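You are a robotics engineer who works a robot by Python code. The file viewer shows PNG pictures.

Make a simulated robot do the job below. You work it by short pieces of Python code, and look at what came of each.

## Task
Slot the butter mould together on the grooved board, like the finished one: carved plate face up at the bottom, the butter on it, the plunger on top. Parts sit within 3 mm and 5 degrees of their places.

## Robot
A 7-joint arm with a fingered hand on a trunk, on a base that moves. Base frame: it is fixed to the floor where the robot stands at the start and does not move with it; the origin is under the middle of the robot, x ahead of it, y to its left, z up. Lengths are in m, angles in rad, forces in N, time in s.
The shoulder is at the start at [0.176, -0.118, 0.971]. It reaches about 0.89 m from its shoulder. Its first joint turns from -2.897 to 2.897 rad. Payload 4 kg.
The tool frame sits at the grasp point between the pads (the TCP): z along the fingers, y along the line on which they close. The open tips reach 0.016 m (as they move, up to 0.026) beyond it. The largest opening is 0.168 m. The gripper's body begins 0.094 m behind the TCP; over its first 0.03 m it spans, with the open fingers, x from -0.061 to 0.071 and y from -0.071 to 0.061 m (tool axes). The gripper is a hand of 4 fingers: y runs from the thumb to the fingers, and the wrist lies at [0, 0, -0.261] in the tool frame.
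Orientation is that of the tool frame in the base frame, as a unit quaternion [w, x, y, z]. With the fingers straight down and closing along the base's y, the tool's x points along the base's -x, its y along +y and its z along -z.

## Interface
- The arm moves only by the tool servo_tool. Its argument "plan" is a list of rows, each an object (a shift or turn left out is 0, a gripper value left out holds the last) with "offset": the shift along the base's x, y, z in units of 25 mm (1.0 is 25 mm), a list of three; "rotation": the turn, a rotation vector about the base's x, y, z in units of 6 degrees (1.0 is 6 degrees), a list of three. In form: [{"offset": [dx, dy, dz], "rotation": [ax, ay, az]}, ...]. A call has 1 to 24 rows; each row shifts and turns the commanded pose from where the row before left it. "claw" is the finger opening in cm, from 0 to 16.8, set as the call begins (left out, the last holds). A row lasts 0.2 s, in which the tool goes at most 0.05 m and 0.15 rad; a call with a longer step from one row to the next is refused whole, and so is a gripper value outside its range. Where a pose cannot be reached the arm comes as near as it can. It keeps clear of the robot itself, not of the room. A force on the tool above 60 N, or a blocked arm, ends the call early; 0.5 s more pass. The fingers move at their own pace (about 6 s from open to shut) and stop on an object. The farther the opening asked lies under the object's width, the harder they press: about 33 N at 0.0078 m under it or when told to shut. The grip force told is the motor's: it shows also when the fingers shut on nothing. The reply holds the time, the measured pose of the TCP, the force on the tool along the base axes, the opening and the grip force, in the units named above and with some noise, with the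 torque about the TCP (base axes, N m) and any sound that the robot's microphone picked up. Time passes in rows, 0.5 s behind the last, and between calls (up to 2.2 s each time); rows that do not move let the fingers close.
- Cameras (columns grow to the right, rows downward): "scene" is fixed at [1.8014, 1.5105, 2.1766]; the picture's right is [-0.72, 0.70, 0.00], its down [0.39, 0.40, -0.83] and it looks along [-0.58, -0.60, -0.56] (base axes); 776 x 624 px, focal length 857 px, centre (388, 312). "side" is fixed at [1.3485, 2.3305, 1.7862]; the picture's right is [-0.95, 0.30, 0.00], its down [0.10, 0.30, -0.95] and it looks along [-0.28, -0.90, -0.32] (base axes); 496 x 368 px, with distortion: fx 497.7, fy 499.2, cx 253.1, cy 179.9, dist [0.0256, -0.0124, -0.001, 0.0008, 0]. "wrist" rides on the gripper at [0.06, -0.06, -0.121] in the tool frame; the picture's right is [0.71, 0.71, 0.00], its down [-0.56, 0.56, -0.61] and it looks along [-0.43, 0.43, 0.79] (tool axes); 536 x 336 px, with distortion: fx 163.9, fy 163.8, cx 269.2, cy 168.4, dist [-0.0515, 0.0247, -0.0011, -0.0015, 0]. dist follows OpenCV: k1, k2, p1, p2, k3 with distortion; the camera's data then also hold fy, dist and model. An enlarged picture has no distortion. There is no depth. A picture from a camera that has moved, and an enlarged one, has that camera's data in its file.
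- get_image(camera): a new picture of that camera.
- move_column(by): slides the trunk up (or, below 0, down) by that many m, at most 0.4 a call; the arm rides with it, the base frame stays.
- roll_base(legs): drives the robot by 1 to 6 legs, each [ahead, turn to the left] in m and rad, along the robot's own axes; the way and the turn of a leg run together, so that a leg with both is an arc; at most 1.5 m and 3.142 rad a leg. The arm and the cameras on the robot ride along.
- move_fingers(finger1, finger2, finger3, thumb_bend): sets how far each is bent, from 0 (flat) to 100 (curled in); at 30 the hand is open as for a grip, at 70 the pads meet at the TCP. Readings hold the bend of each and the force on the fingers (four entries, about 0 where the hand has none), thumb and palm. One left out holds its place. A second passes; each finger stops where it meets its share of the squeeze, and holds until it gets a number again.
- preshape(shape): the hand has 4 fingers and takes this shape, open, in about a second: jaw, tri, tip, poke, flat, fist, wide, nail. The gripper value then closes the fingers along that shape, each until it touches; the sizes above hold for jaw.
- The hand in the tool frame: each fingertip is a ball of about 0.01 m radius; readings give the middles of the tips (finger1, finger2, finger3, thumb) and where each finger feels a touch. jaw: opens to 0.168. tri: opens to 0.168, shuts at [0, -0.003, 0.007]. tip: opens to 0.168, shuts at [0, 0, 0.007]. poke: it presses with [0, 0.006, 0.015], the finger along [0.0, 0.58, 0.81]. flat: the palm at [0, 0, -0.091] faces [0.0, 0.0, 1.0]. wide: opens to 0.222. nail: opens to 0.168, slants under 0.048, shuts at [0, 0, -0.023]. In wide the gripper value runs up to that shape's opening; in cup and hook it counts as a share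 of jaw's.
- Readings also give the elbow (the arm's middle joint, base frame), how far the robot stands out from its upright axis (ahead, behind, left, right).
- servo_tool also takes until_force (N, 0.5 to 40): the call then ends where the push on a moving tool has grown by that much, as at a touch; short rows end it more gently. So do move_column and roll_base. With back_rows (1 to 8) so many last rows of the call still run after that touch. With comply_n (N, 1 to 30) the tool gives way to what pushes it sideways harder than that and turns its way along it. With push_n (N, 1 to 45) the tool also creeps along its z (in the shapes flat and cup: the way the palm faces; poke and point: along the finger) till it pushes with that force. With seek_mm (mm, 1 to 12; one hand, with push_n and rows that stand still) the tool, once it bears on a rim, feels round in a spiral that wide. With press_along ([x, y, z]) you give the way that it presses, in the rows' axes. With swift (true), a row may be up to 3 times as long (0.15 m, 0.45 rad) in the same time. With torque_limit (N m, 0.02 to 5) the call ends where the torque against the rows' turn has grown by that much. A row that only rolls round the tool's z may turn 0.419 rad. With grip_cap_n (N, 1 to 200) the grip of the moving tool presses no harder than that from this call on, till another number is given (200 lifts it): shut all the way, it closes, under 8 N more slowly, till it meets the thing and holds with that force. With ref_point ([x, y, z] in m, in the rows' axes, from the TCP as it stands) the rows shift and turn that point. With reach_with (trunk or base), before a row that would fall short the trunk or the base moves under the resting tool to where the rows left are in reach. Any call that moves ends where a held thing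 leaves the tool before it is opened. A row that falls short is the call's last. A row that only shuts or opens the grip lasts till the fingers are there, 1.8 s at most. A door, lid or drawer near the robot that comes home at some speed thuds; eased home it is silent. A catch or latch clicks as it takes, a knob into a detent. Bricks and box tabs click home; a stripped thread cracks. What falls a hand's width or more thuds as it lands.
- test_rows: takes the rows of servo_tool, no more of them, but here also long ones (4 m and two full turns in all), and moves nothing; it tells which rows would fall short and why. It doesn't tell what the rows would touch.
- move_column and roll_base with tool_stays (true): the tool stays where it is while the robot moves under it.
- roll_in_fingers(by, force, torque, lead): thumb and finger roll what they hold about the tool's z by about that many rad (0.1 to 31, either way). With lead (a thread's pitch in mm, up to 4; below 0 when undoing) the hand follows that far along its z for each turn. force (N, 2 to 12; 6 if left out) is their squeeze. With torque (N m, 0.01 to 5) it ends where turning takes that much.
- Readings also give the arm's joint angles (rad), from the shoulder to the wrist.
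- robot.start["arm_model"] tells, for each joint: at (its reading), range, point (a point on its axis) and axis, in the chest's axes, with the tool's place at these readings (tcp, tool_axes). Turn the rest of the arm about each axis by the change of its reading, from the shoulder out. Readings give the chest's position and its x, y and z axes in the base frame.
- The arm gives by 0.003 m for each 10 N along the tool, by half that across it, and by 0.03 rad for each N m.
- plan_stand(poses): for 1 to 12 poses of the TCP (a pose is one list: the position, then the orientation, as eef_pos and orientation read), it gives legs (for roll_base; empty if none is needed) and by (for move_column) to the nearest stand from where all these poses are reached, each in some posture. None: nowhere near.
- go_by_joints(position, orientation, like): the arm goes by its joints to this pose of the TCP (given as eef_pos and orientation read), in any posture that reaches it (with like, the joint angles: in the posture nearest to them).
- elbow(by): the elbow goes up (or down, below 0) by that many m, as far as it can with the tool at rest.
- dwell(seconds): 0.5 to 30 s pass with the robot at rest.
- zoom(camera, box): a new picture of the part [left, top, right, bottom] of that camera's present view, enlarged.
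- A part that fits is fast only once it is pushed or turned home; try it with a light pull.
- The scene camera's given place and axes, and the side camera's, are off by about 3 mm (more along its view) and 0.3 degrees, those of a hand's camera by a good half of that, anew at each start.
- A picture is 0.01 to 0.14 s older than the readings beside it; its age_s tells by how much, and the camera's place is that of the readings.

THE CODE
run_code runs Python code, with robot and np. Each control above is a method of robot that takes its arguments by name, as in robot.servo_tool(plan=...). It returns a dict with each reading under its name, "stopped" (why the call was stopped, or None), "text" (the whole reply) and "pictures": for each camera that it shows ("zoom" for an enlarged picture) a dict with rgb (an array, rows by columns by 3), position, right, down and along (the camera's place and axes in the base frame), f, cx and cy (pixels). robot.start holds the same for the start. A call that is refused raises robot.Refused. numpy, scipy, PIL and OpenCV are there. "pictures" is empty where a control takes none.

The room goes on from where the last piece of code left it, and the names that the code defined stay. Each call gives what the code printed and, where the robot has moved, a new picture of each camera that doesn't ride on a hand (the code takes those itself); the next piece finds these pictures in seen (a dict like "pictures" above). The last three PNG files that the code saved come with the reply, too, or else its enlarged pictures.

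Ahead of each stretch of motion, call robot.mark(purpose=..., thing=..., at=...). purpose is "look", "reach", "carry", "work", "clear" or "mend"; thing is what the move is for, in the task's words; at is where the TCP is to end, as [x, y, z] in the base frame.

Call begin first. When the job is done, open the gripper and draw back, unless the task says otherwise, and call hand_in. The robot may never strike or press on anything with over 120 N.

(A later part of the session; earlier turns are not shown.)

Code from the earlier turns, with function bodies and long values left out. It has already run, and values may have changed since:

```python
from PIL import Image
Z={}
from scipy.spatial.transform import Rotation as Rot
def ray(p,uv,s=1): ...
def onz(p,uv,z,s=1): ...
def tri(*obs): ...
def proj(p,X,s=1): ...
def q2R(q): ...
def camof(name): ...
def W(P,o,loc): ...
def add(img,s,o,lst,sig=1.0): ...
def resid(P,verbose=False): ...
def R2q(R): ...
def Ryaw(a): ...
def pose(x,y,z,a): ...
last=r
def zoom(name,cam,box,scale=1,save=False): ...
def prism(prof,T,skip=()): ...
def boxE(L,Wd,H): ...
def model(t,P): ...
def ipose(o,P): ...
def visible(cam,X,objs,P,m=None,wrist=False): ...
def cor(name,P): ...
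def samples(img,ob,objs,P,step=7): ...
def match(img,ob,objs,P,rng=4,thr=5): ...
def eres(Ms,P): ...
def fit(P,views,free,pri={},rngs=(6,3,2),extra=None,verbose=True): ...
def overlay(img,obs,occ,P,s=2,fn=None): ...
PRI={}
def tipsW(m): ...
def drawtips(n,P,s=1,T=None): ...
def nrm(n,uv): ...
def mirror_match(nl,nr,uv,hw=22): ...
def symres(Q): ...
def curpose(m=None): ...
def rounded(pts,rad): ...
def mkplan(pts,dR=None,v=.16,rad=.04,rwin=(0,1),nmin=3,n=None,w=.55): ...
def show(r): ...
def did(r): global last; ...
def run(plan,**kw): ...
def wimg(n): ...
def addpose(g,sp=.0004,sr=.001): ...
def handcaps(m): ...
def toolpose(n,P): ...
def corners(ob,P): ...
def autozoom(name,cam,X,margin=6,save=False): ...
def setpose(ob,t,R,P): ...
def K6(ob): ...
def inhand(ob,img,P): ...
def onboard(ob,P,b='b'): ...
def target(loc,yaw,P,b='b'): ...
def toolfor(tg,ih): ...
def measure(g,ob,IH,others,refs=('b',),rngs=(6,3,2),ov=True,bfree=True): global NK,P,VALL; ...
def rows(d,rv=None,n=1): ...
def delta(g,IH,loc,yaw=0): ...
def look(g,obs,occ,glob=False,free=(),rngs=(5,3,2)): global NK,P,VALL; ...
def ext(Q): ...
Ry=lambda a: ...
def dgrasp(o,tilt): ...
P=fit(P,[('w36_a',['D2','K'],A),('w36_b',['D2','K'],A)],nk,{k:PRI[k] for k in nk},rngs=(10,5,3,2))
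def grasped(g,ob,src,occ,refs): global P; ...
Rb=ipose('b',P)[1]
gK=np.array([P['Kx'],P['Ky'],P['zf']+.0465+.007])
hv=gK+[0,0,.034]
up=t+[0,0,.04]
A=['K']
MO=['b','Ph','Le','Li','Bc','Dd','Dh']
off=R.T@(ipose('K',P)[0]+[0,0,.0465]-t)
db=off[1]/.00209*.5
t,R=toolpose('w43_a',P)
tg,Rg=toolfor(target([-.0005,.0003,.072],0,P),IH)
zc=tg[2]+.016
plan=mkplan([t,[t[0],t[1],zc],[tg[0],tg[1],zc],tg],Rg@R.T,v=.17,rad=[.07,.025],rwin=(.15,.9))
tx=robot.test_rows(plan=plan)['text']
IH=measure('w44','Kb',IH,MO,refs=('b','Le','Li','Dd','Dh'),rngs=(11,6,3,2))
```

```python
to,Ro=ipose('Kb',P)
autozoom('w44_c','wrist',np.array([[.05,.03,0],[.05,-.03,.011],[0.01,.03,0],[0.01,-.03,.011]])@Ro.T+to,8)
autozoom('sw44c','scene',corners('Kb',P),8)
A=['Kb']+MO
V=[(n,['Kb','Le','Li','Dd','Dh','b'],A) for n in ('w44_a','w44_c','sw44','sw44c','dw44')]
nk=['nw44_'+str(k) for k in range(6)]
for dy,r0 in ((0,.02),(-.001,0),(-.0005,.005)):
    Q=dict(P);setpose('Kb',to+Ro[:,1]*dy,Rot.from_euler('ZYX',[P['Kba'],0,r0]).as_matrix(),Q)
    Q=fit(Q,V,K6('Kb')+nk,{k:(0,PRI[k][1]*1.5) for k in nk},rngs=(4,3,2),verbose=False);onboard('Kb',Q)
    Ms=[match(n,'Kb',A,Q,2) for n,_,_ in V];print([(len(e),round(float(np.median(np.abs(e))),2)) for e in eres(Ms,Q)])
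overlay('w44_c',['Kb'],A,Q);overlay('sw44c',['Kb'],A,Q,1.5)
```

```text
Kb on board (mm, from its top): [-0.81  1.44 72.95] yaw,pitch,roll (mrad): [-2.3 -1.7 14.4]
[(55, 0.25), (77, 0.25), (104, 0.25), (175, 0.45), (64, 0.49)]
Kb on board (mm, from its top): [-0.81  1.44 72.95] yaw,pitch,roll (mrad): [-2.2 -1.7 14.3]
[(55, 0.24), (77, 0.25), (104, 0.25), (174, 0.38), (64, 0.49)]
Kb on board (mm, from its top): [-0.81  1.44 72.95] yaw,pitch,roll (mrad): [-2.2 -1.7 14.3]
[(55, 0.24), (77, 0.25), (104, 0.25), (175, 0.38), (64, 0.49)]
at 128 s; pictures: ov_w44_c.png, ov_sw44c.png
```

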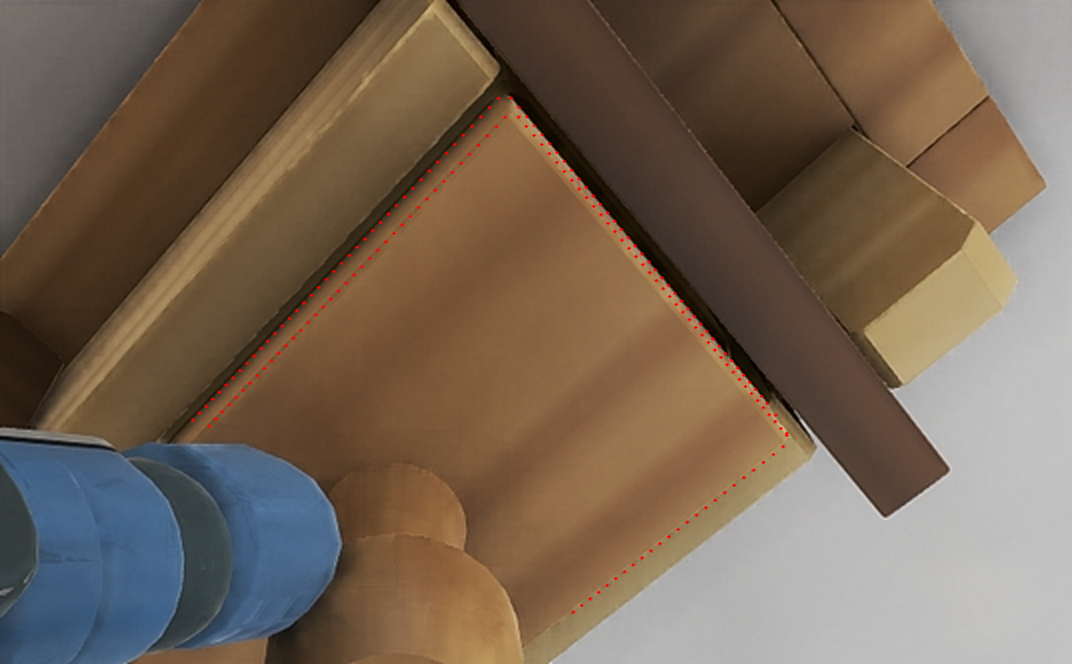

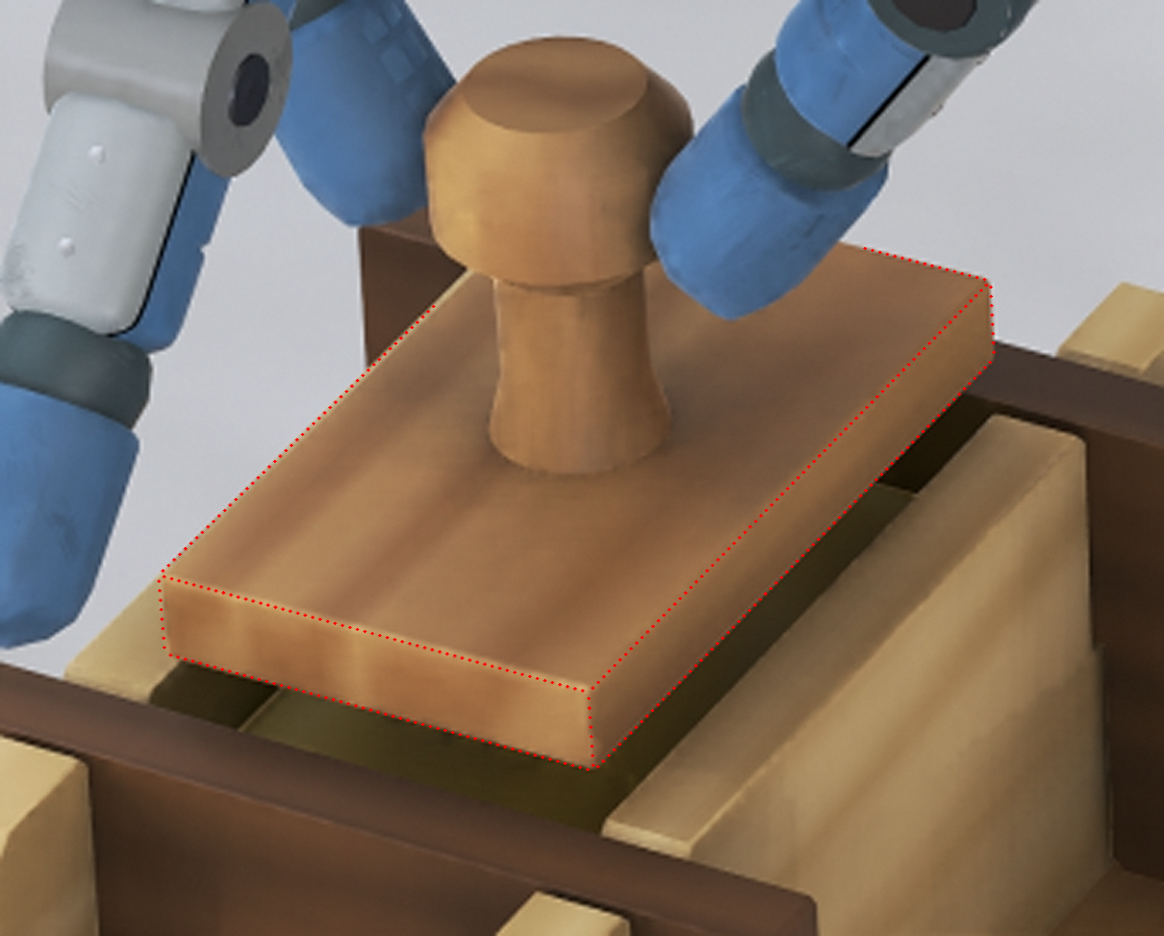

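```python
P=Q;IH=inhand('Kb','w44_a',P)
Rb=ipose('b',P)[1]
run(rows(Rb@[.00025,-.0011,-.002])+rows([0,0,-.0135],None,5)+rows([0,0,-.005],None,3),until_force=3)
IH=measure('w45','Kc',IH,MO,refs=('b','Le','Li','Dd','Dh'),rngs=(9,5,3,2));print(IH[0])
```

```text
{'time_s': 131.0, 'stopped': "stopped in row 9: the force on the tool changed by as much as was asked; the commanded pose now lies on the row's line, as far along as the tool got", 'eef_pos': [0.7036, 0.1275, 1.0311], 'orientation': [-0.001, 0.984, 0.178, 0.001], 'force': [0.2, 0.3, 0.3], 'torque': [-0.02, -0.03, -0.01], 'grip_width': 0.1124, 'grasp_force': 6.7, 'bend': [5.0, 64.0, 5.0, 62.0], 'finger forces': [0.1, 6.4, 0.1, 0.0, 6.8, 0.0], 'fingertips': [[0.1247, -0.0007, -0.0117], [0.0001, 0.0215, 0.0068], [-0.124, -0.0006, -0.0124], [0.0, -0.0244, 0.0062]], 'joint angles': [0.572, -0.251, 0.255, 1.634, -0.009, 1.255, 0.967]}
{'touch': [None, [-0.0009, 0.0154, 0.0074], None, [-0.0002, -0.0162, 0.0054]], "joints allow a turn about the tool's z of": [2.269, -4.189], 'stopped in row 9': "the force on the tool changed by as much as was asked; the commanded pose now lies on the row's line, as far along as the tool got"}
Kcx=703.0±0.2; Kcy=126.9±0.3; Kcz=977.3±0.4; Kca=357.5±5.5; Kcp=-4.7±7.2; Kcr=-76.1±6.0; nw45_0=-0.3±0.3; nw45_1=1.7±0.3; nw45_2=0.2±0.3; nw45_3=0.9±1.4; nw45_4=-0.5±1.3; nw45_5=0.8±1.2; bx=704.2±0.1; by=128.0±0.1; ba=355.6±1.1; Lex=716.5±0.2; Ley=93.4±0.1; Lea=356.0±2.1; Lix=690.9±0.1; Liy=163.0±0.1; Lia=356.7±1.2; Ddx=756.7±0.1; Ddy=148.3±0.2; Dda=-1215.4±2.2; Dhx=649.9±0.2; Dhy=108.7±0.2; Dha=-1216.0±3.8
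w45_a:Kc n84 0.48 | w45_a:b n75 0.47 | w45_a:Le n65 0.25 | w45_a:Li n47 0.44 | w45_a:Dd n73 0.26 | w45_a:Dh n28 0.31 | w45_b:Kc n55 0.44 | w45_b:b n88 0.24 | w45_b:Le n39 0.03 | w45_b:Li n48 0.21 | w45_b:Dd n56 0.26 | w45_b:Dh n14 0.13 | sw45:Kc n65 0.14 | sw45:b n308 0.17 | sw45:Le n93 0.25 | sw45:Li n151 0.25 | sw45:Dd n153 0.24 | sw45:Dh n93 0.13 | dw45:Kc n8 1.14 | dw45:b n135 0.17 | dw45:Le n65 0.24 | dw45:Li n94 0.24 | dw45:Dd n72 0.21 | dw45:Dh n48 0.01
Kc on board (mm, from its top): [-1.53 -0.6  54.79] yaw,pitch,roll (mrad): [  1.9  -4.7 -76.1]
tool [0.7033 0.1276 1.0306] [-2.7857  0.0003 -0.0026]
[-0.0006  0.0006  0.0534]
at 131 s; pictures: scene, side, ov_w45_a.png, ov_sw45.png
```

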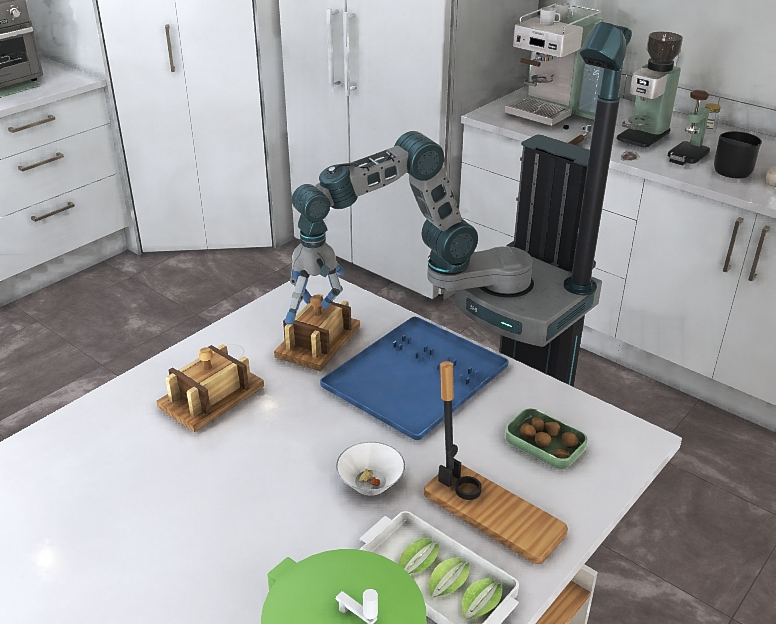

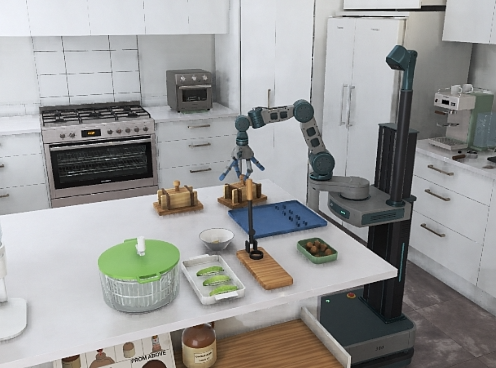

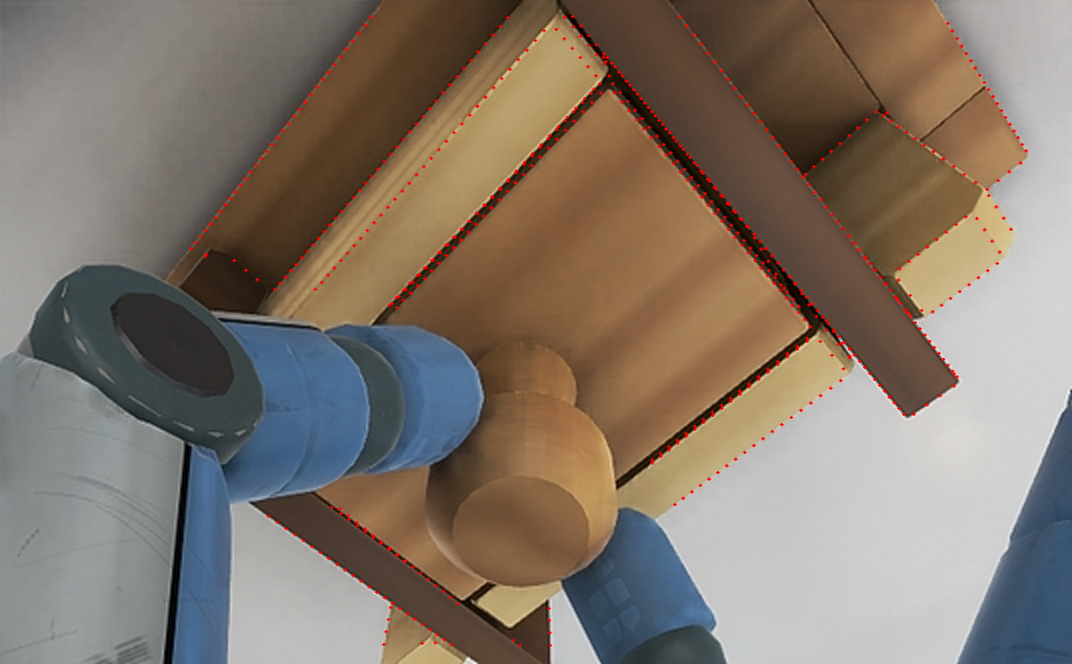

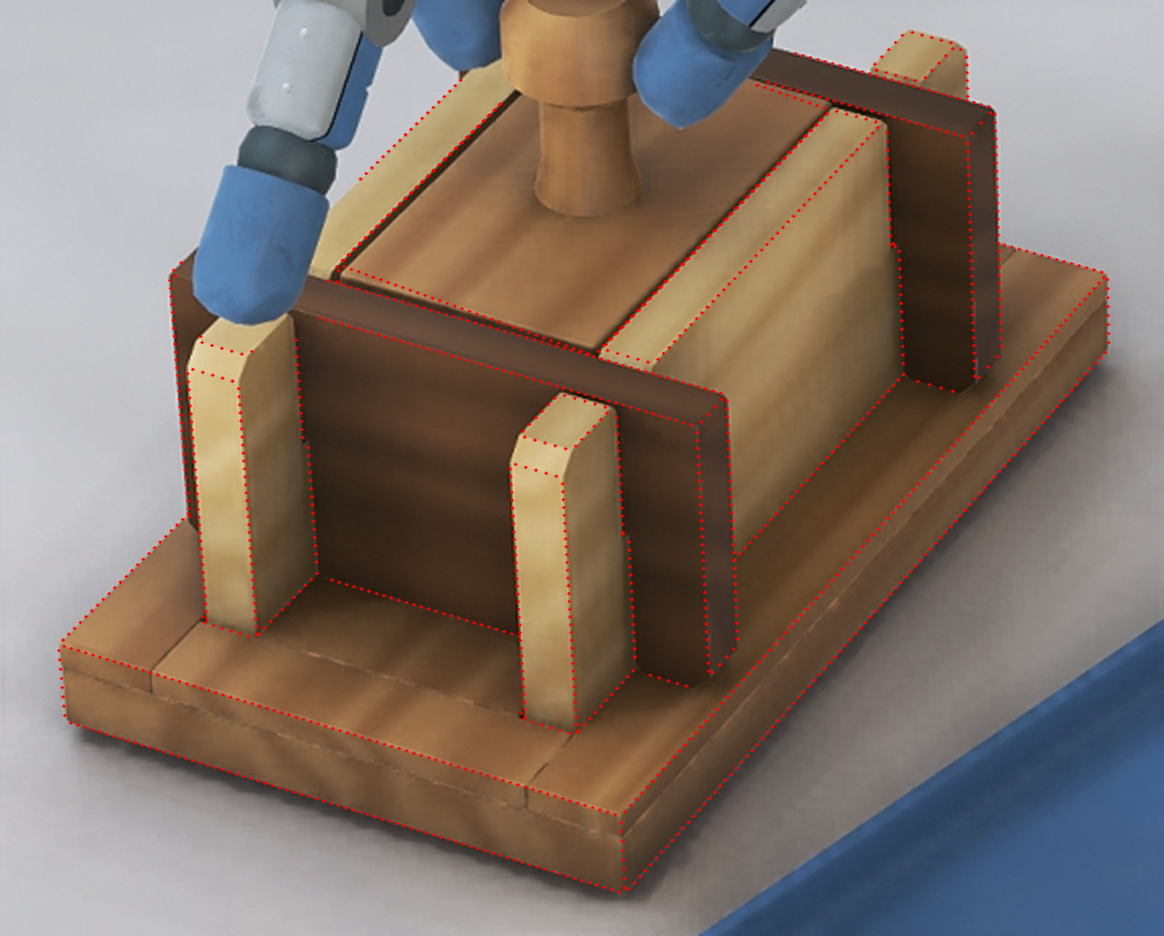

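```python
t,R=toolpose('w45_a',P)
end=t+[-.07,.02,.10]
plan=mkplan([t,t+[0,0,.075],end],None,rad=.035,v=.14)
tx=robot.test_rows(plan=plan)['text'];print(len(plan),tx)
assert tx.startswith('every row')
robot.mark(purpose='clear',thing='plunger',at=end.tolist())
did(robot.move_fingers(finger2=59.0,thumb_bend=58.5))
assert max(last['finger forces'])<.4
run(plan,claw=9.0)
Q=dict(P);tt,RR=target([-.0008,.0002,.0548],0,P);setpose('Kd',tt,RR,Q)
A=MO+['Kd']
zoom('end_s','scene',[262,278,374,372],1.5,True)
zoom('end_d','side',[205,160,280,216])
V=[(n,['b','Le','Li','Dd','Dh','Kd'],A) for n in ('end_s','end_d')]
fr=[o+k for o in ['b','Le','Li','Dd','Dh','Kd'] for k in 'xya']
Q=fit(Q,V,fr,{k:(Q[k],.002 if k[-1]!='a' else .02) for k in fr},rngs=(3,2))
for o in ['Ph','Bc','Le','Li','Dd','Dh','Kd']:onboard(o,Q)
to,Ro=ipose('Kd',Q);print('knob top should be at',proj(cor('end_s',Q),to+Ro@[0,0,.0595],1.5))
zoom('end_d2','side',[145,160,285,235],2,True)
a=robot.get_image(camera='scene')['pictures']['scene']['rgb'].astype(float);b0=Z['sc0']['rgb'].astype(float)
Image.fromarray(np.clip(np.abs(a-b0)*4,0,255).astype(np.uint8)).save('diff.png')
```

```text
7 every row is in reach
fingertips at the last pose, as now bent (base frame): [[0.749, 0.19, 1.143], [0.641, 0.126, 1.124], [0.517, 0.103, 1.143], [0.624, 0.169, 1.125]]
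{'time_s': 132.0, 'stopped': None, 'eef_pos': [0.7036, 0.1274, 1.0308], 'orientation': [-0.001, 0.984, 0.178, 0.001], 'force': [-0.2, -0.5, 0.2], 'torque': [0.01, -0.02, -0.01], 'grip_width': 0.1148, 'grasp_force': 0.1, 'bend': [5.0, 59.0, 5.0, 58.0], 'finger forces': [0.1, 0.1, 0.0, 0.1, 0.0, 0.0], 'fingertips': [[0.1247, -0.0007, -0.0117], [0.0003, 0.033, 0.0063], [-0.124, -0.0006, -0.0124], [0.0001, -0.0351, 0.0064]], 'joint angles': [0.572, -0.251, 0.255, 1.634, -0.01, 1.255, 0.967]}
{'mean force': [-0.02, -0.39, 0.47]}
{'time_s': 133.7, 'stopped': None, 'eef_pos': [0.6327, 0.1473, 1.1316], 'orientation': [-0.001, 0.984, 0.177, 0.002], 'force': [0.0, 0.7, 0.4], 'torque': [0.02, -0.02, -0.02], 'grip_width': 0.0893, 'grasp_force': 0.1, 'bend': [5.0, 49.0, 5.0, 49.0], 'finger forces': [0.0, 0.0, 0.1, 0.0, 0.1, 0.0], 'fingertips': [[0.1247, -0.0007, -0.0117], [0.0006, 0.0551, 0.0062], [-0.124, -0.0006, -0.0124], [0.0002, -0.054, 0.0074]], 'joint angles': [0.562, -0.227, -0.051, 1.656, -0.077, 1.536, 1.021]}
{"joints allow a turn about the tool's z of": [2.094, -5.061]}
bx=704.1±0.1; by=128.2±0.1; ba=355.1±1.5; Lex=716.3±0.4; Ley=93.6±0.2; Lea=353.9±4.2; Lix=690.7±0.2; Liy=163.1±0.2; Lia=356.0±1.7; Ddx=756.6±0.1; Ddy=148.4±0.2; Dda=-1212.6±3.8; Dhx=649.9±0.3; Dhy=109.0±0.3; Dha=-1210.8±6.0; Kdx=702.8±0.2; Kdy=127.9±0.2; Kda=353.0±5.0
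end_s:b n250 0.16 | end_s:Le n96 0.22 | end_s:Li n133 0.24 | end_s:Dd n144 0.24 | end_s:Dh n100 0.24 | end_s:Kd n73 0.04 | end_d:b n101 0.21 | end_d:Le n48 0.23 | end_d:Li n64 0.25 | end_d:Dd n53 0.16 | end_d:Dh n40 0.22 | end_d:Kd n24 1.01
Ph on board (mm, from its top): [-1.   -1.21 -2.39] yaw,pitch,roll (mrad): [-2.  -0.7  0.7]
Bc on board (mm, from its top): [ 0.58 -1.42 10.03] yaw,pitch,roll (mrad): [ -1.2   0.4 -33.8]
Le on board (mm, from its top): [ -0.64 -36.74  -5.53] yaw,pitch,roll (mrad): [-1.2 -0.1 -0.6]
Li on board (mm, from its top): [-0.44 37.36 -5.68] yaw,pitch,roll (mrad): [ 0.9 -2.   4.5]
Dd on board (mm, from its top): [56.16  0.63  0.39] yaw,pitch,roll (mrad): [-1567.7     1.1    -2.3]
Dh on board (mm, from its top): [-57.48   0.82   0.55] yaw,pitch,roll (mrad): [-1565.9    -0.5    -6.9]
Kd on board (mm, from its top): [-1.39  0.19 54.8 ] yaw,pitch,roll (mrad): [-2.1  0.   0. ]
knob top should be at [[568.5212 188.9835]]
at 134 s; pictures: scene, side, end_s.png, end_d2.png, diff.png
```

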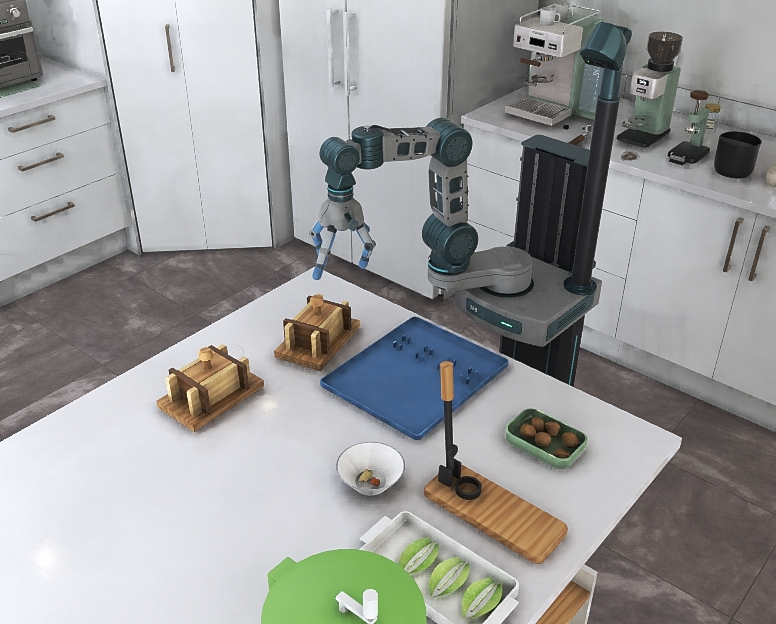

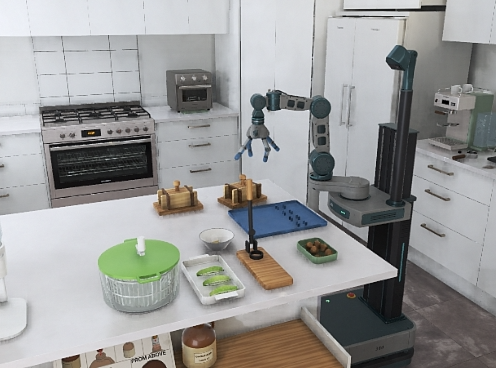

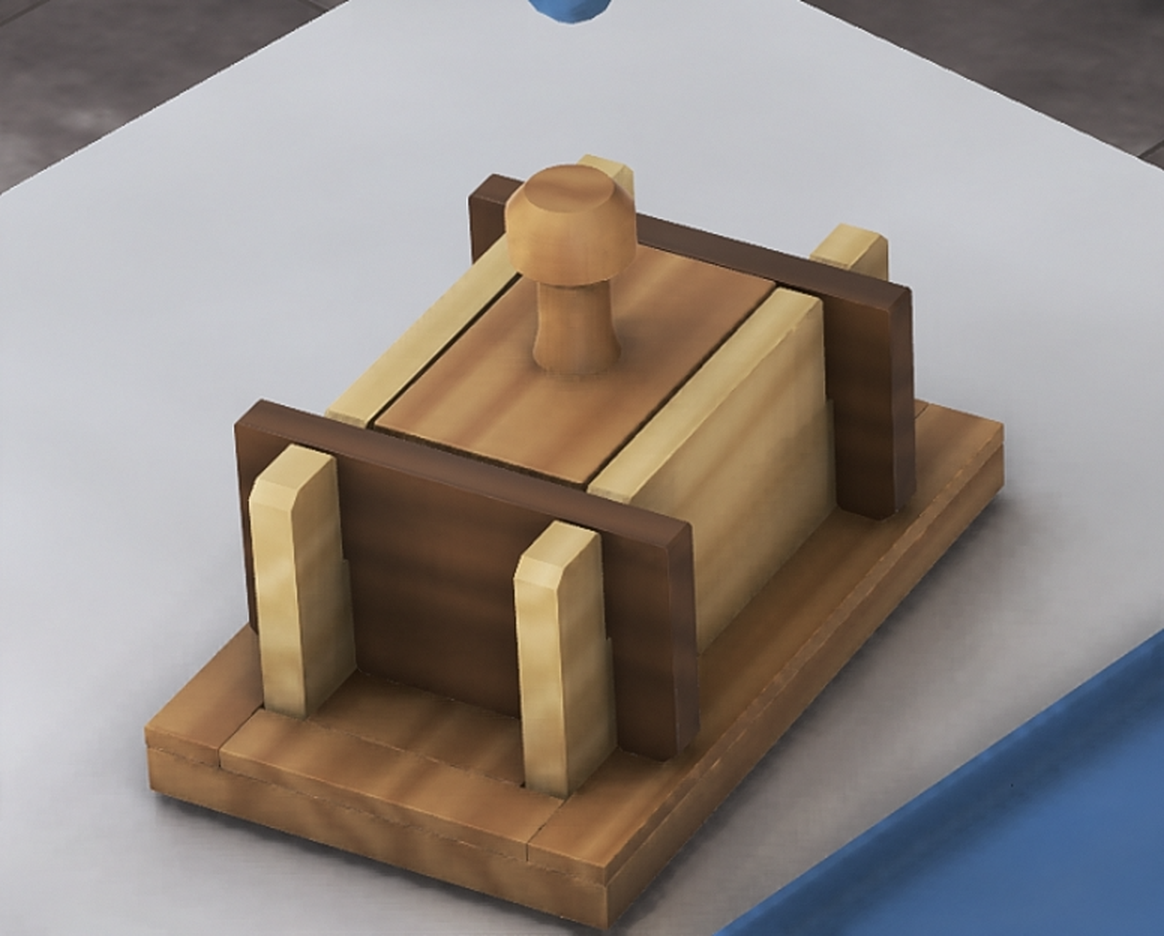

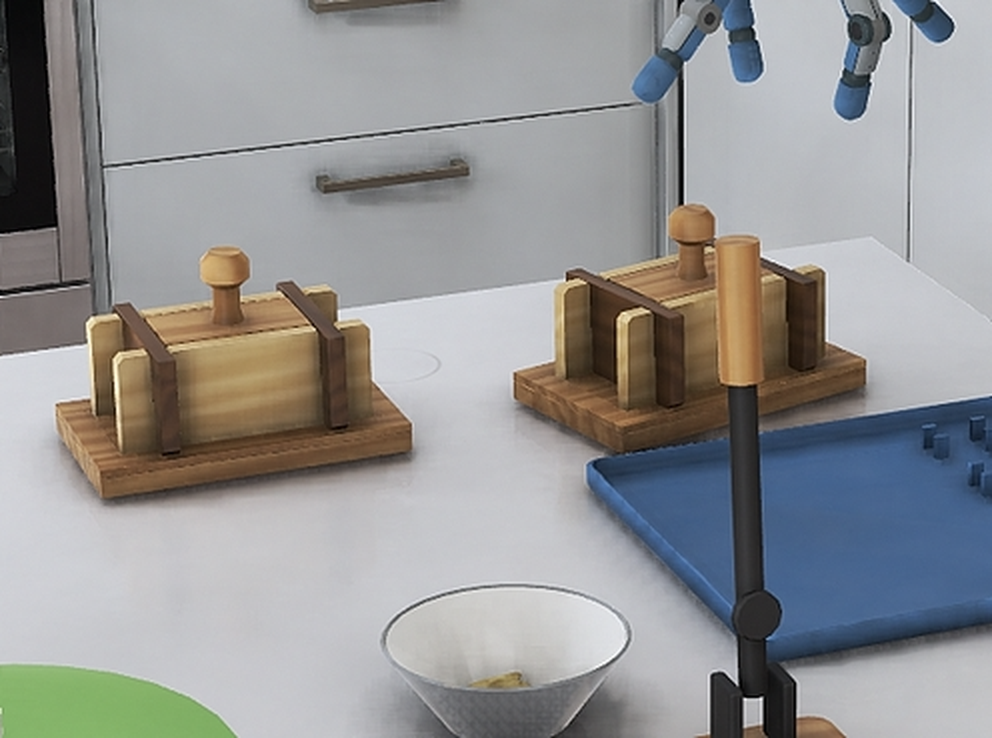

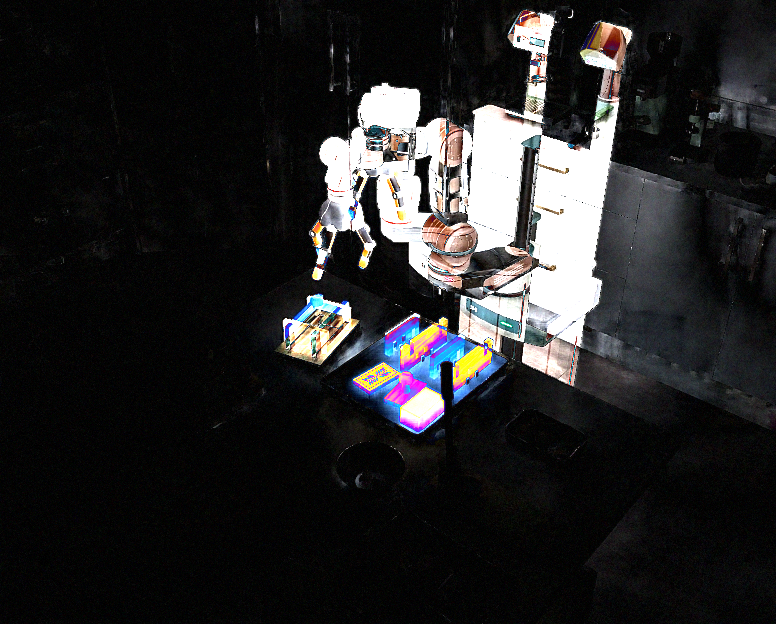

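Request:
hand_in()

```text
Handed in.
```

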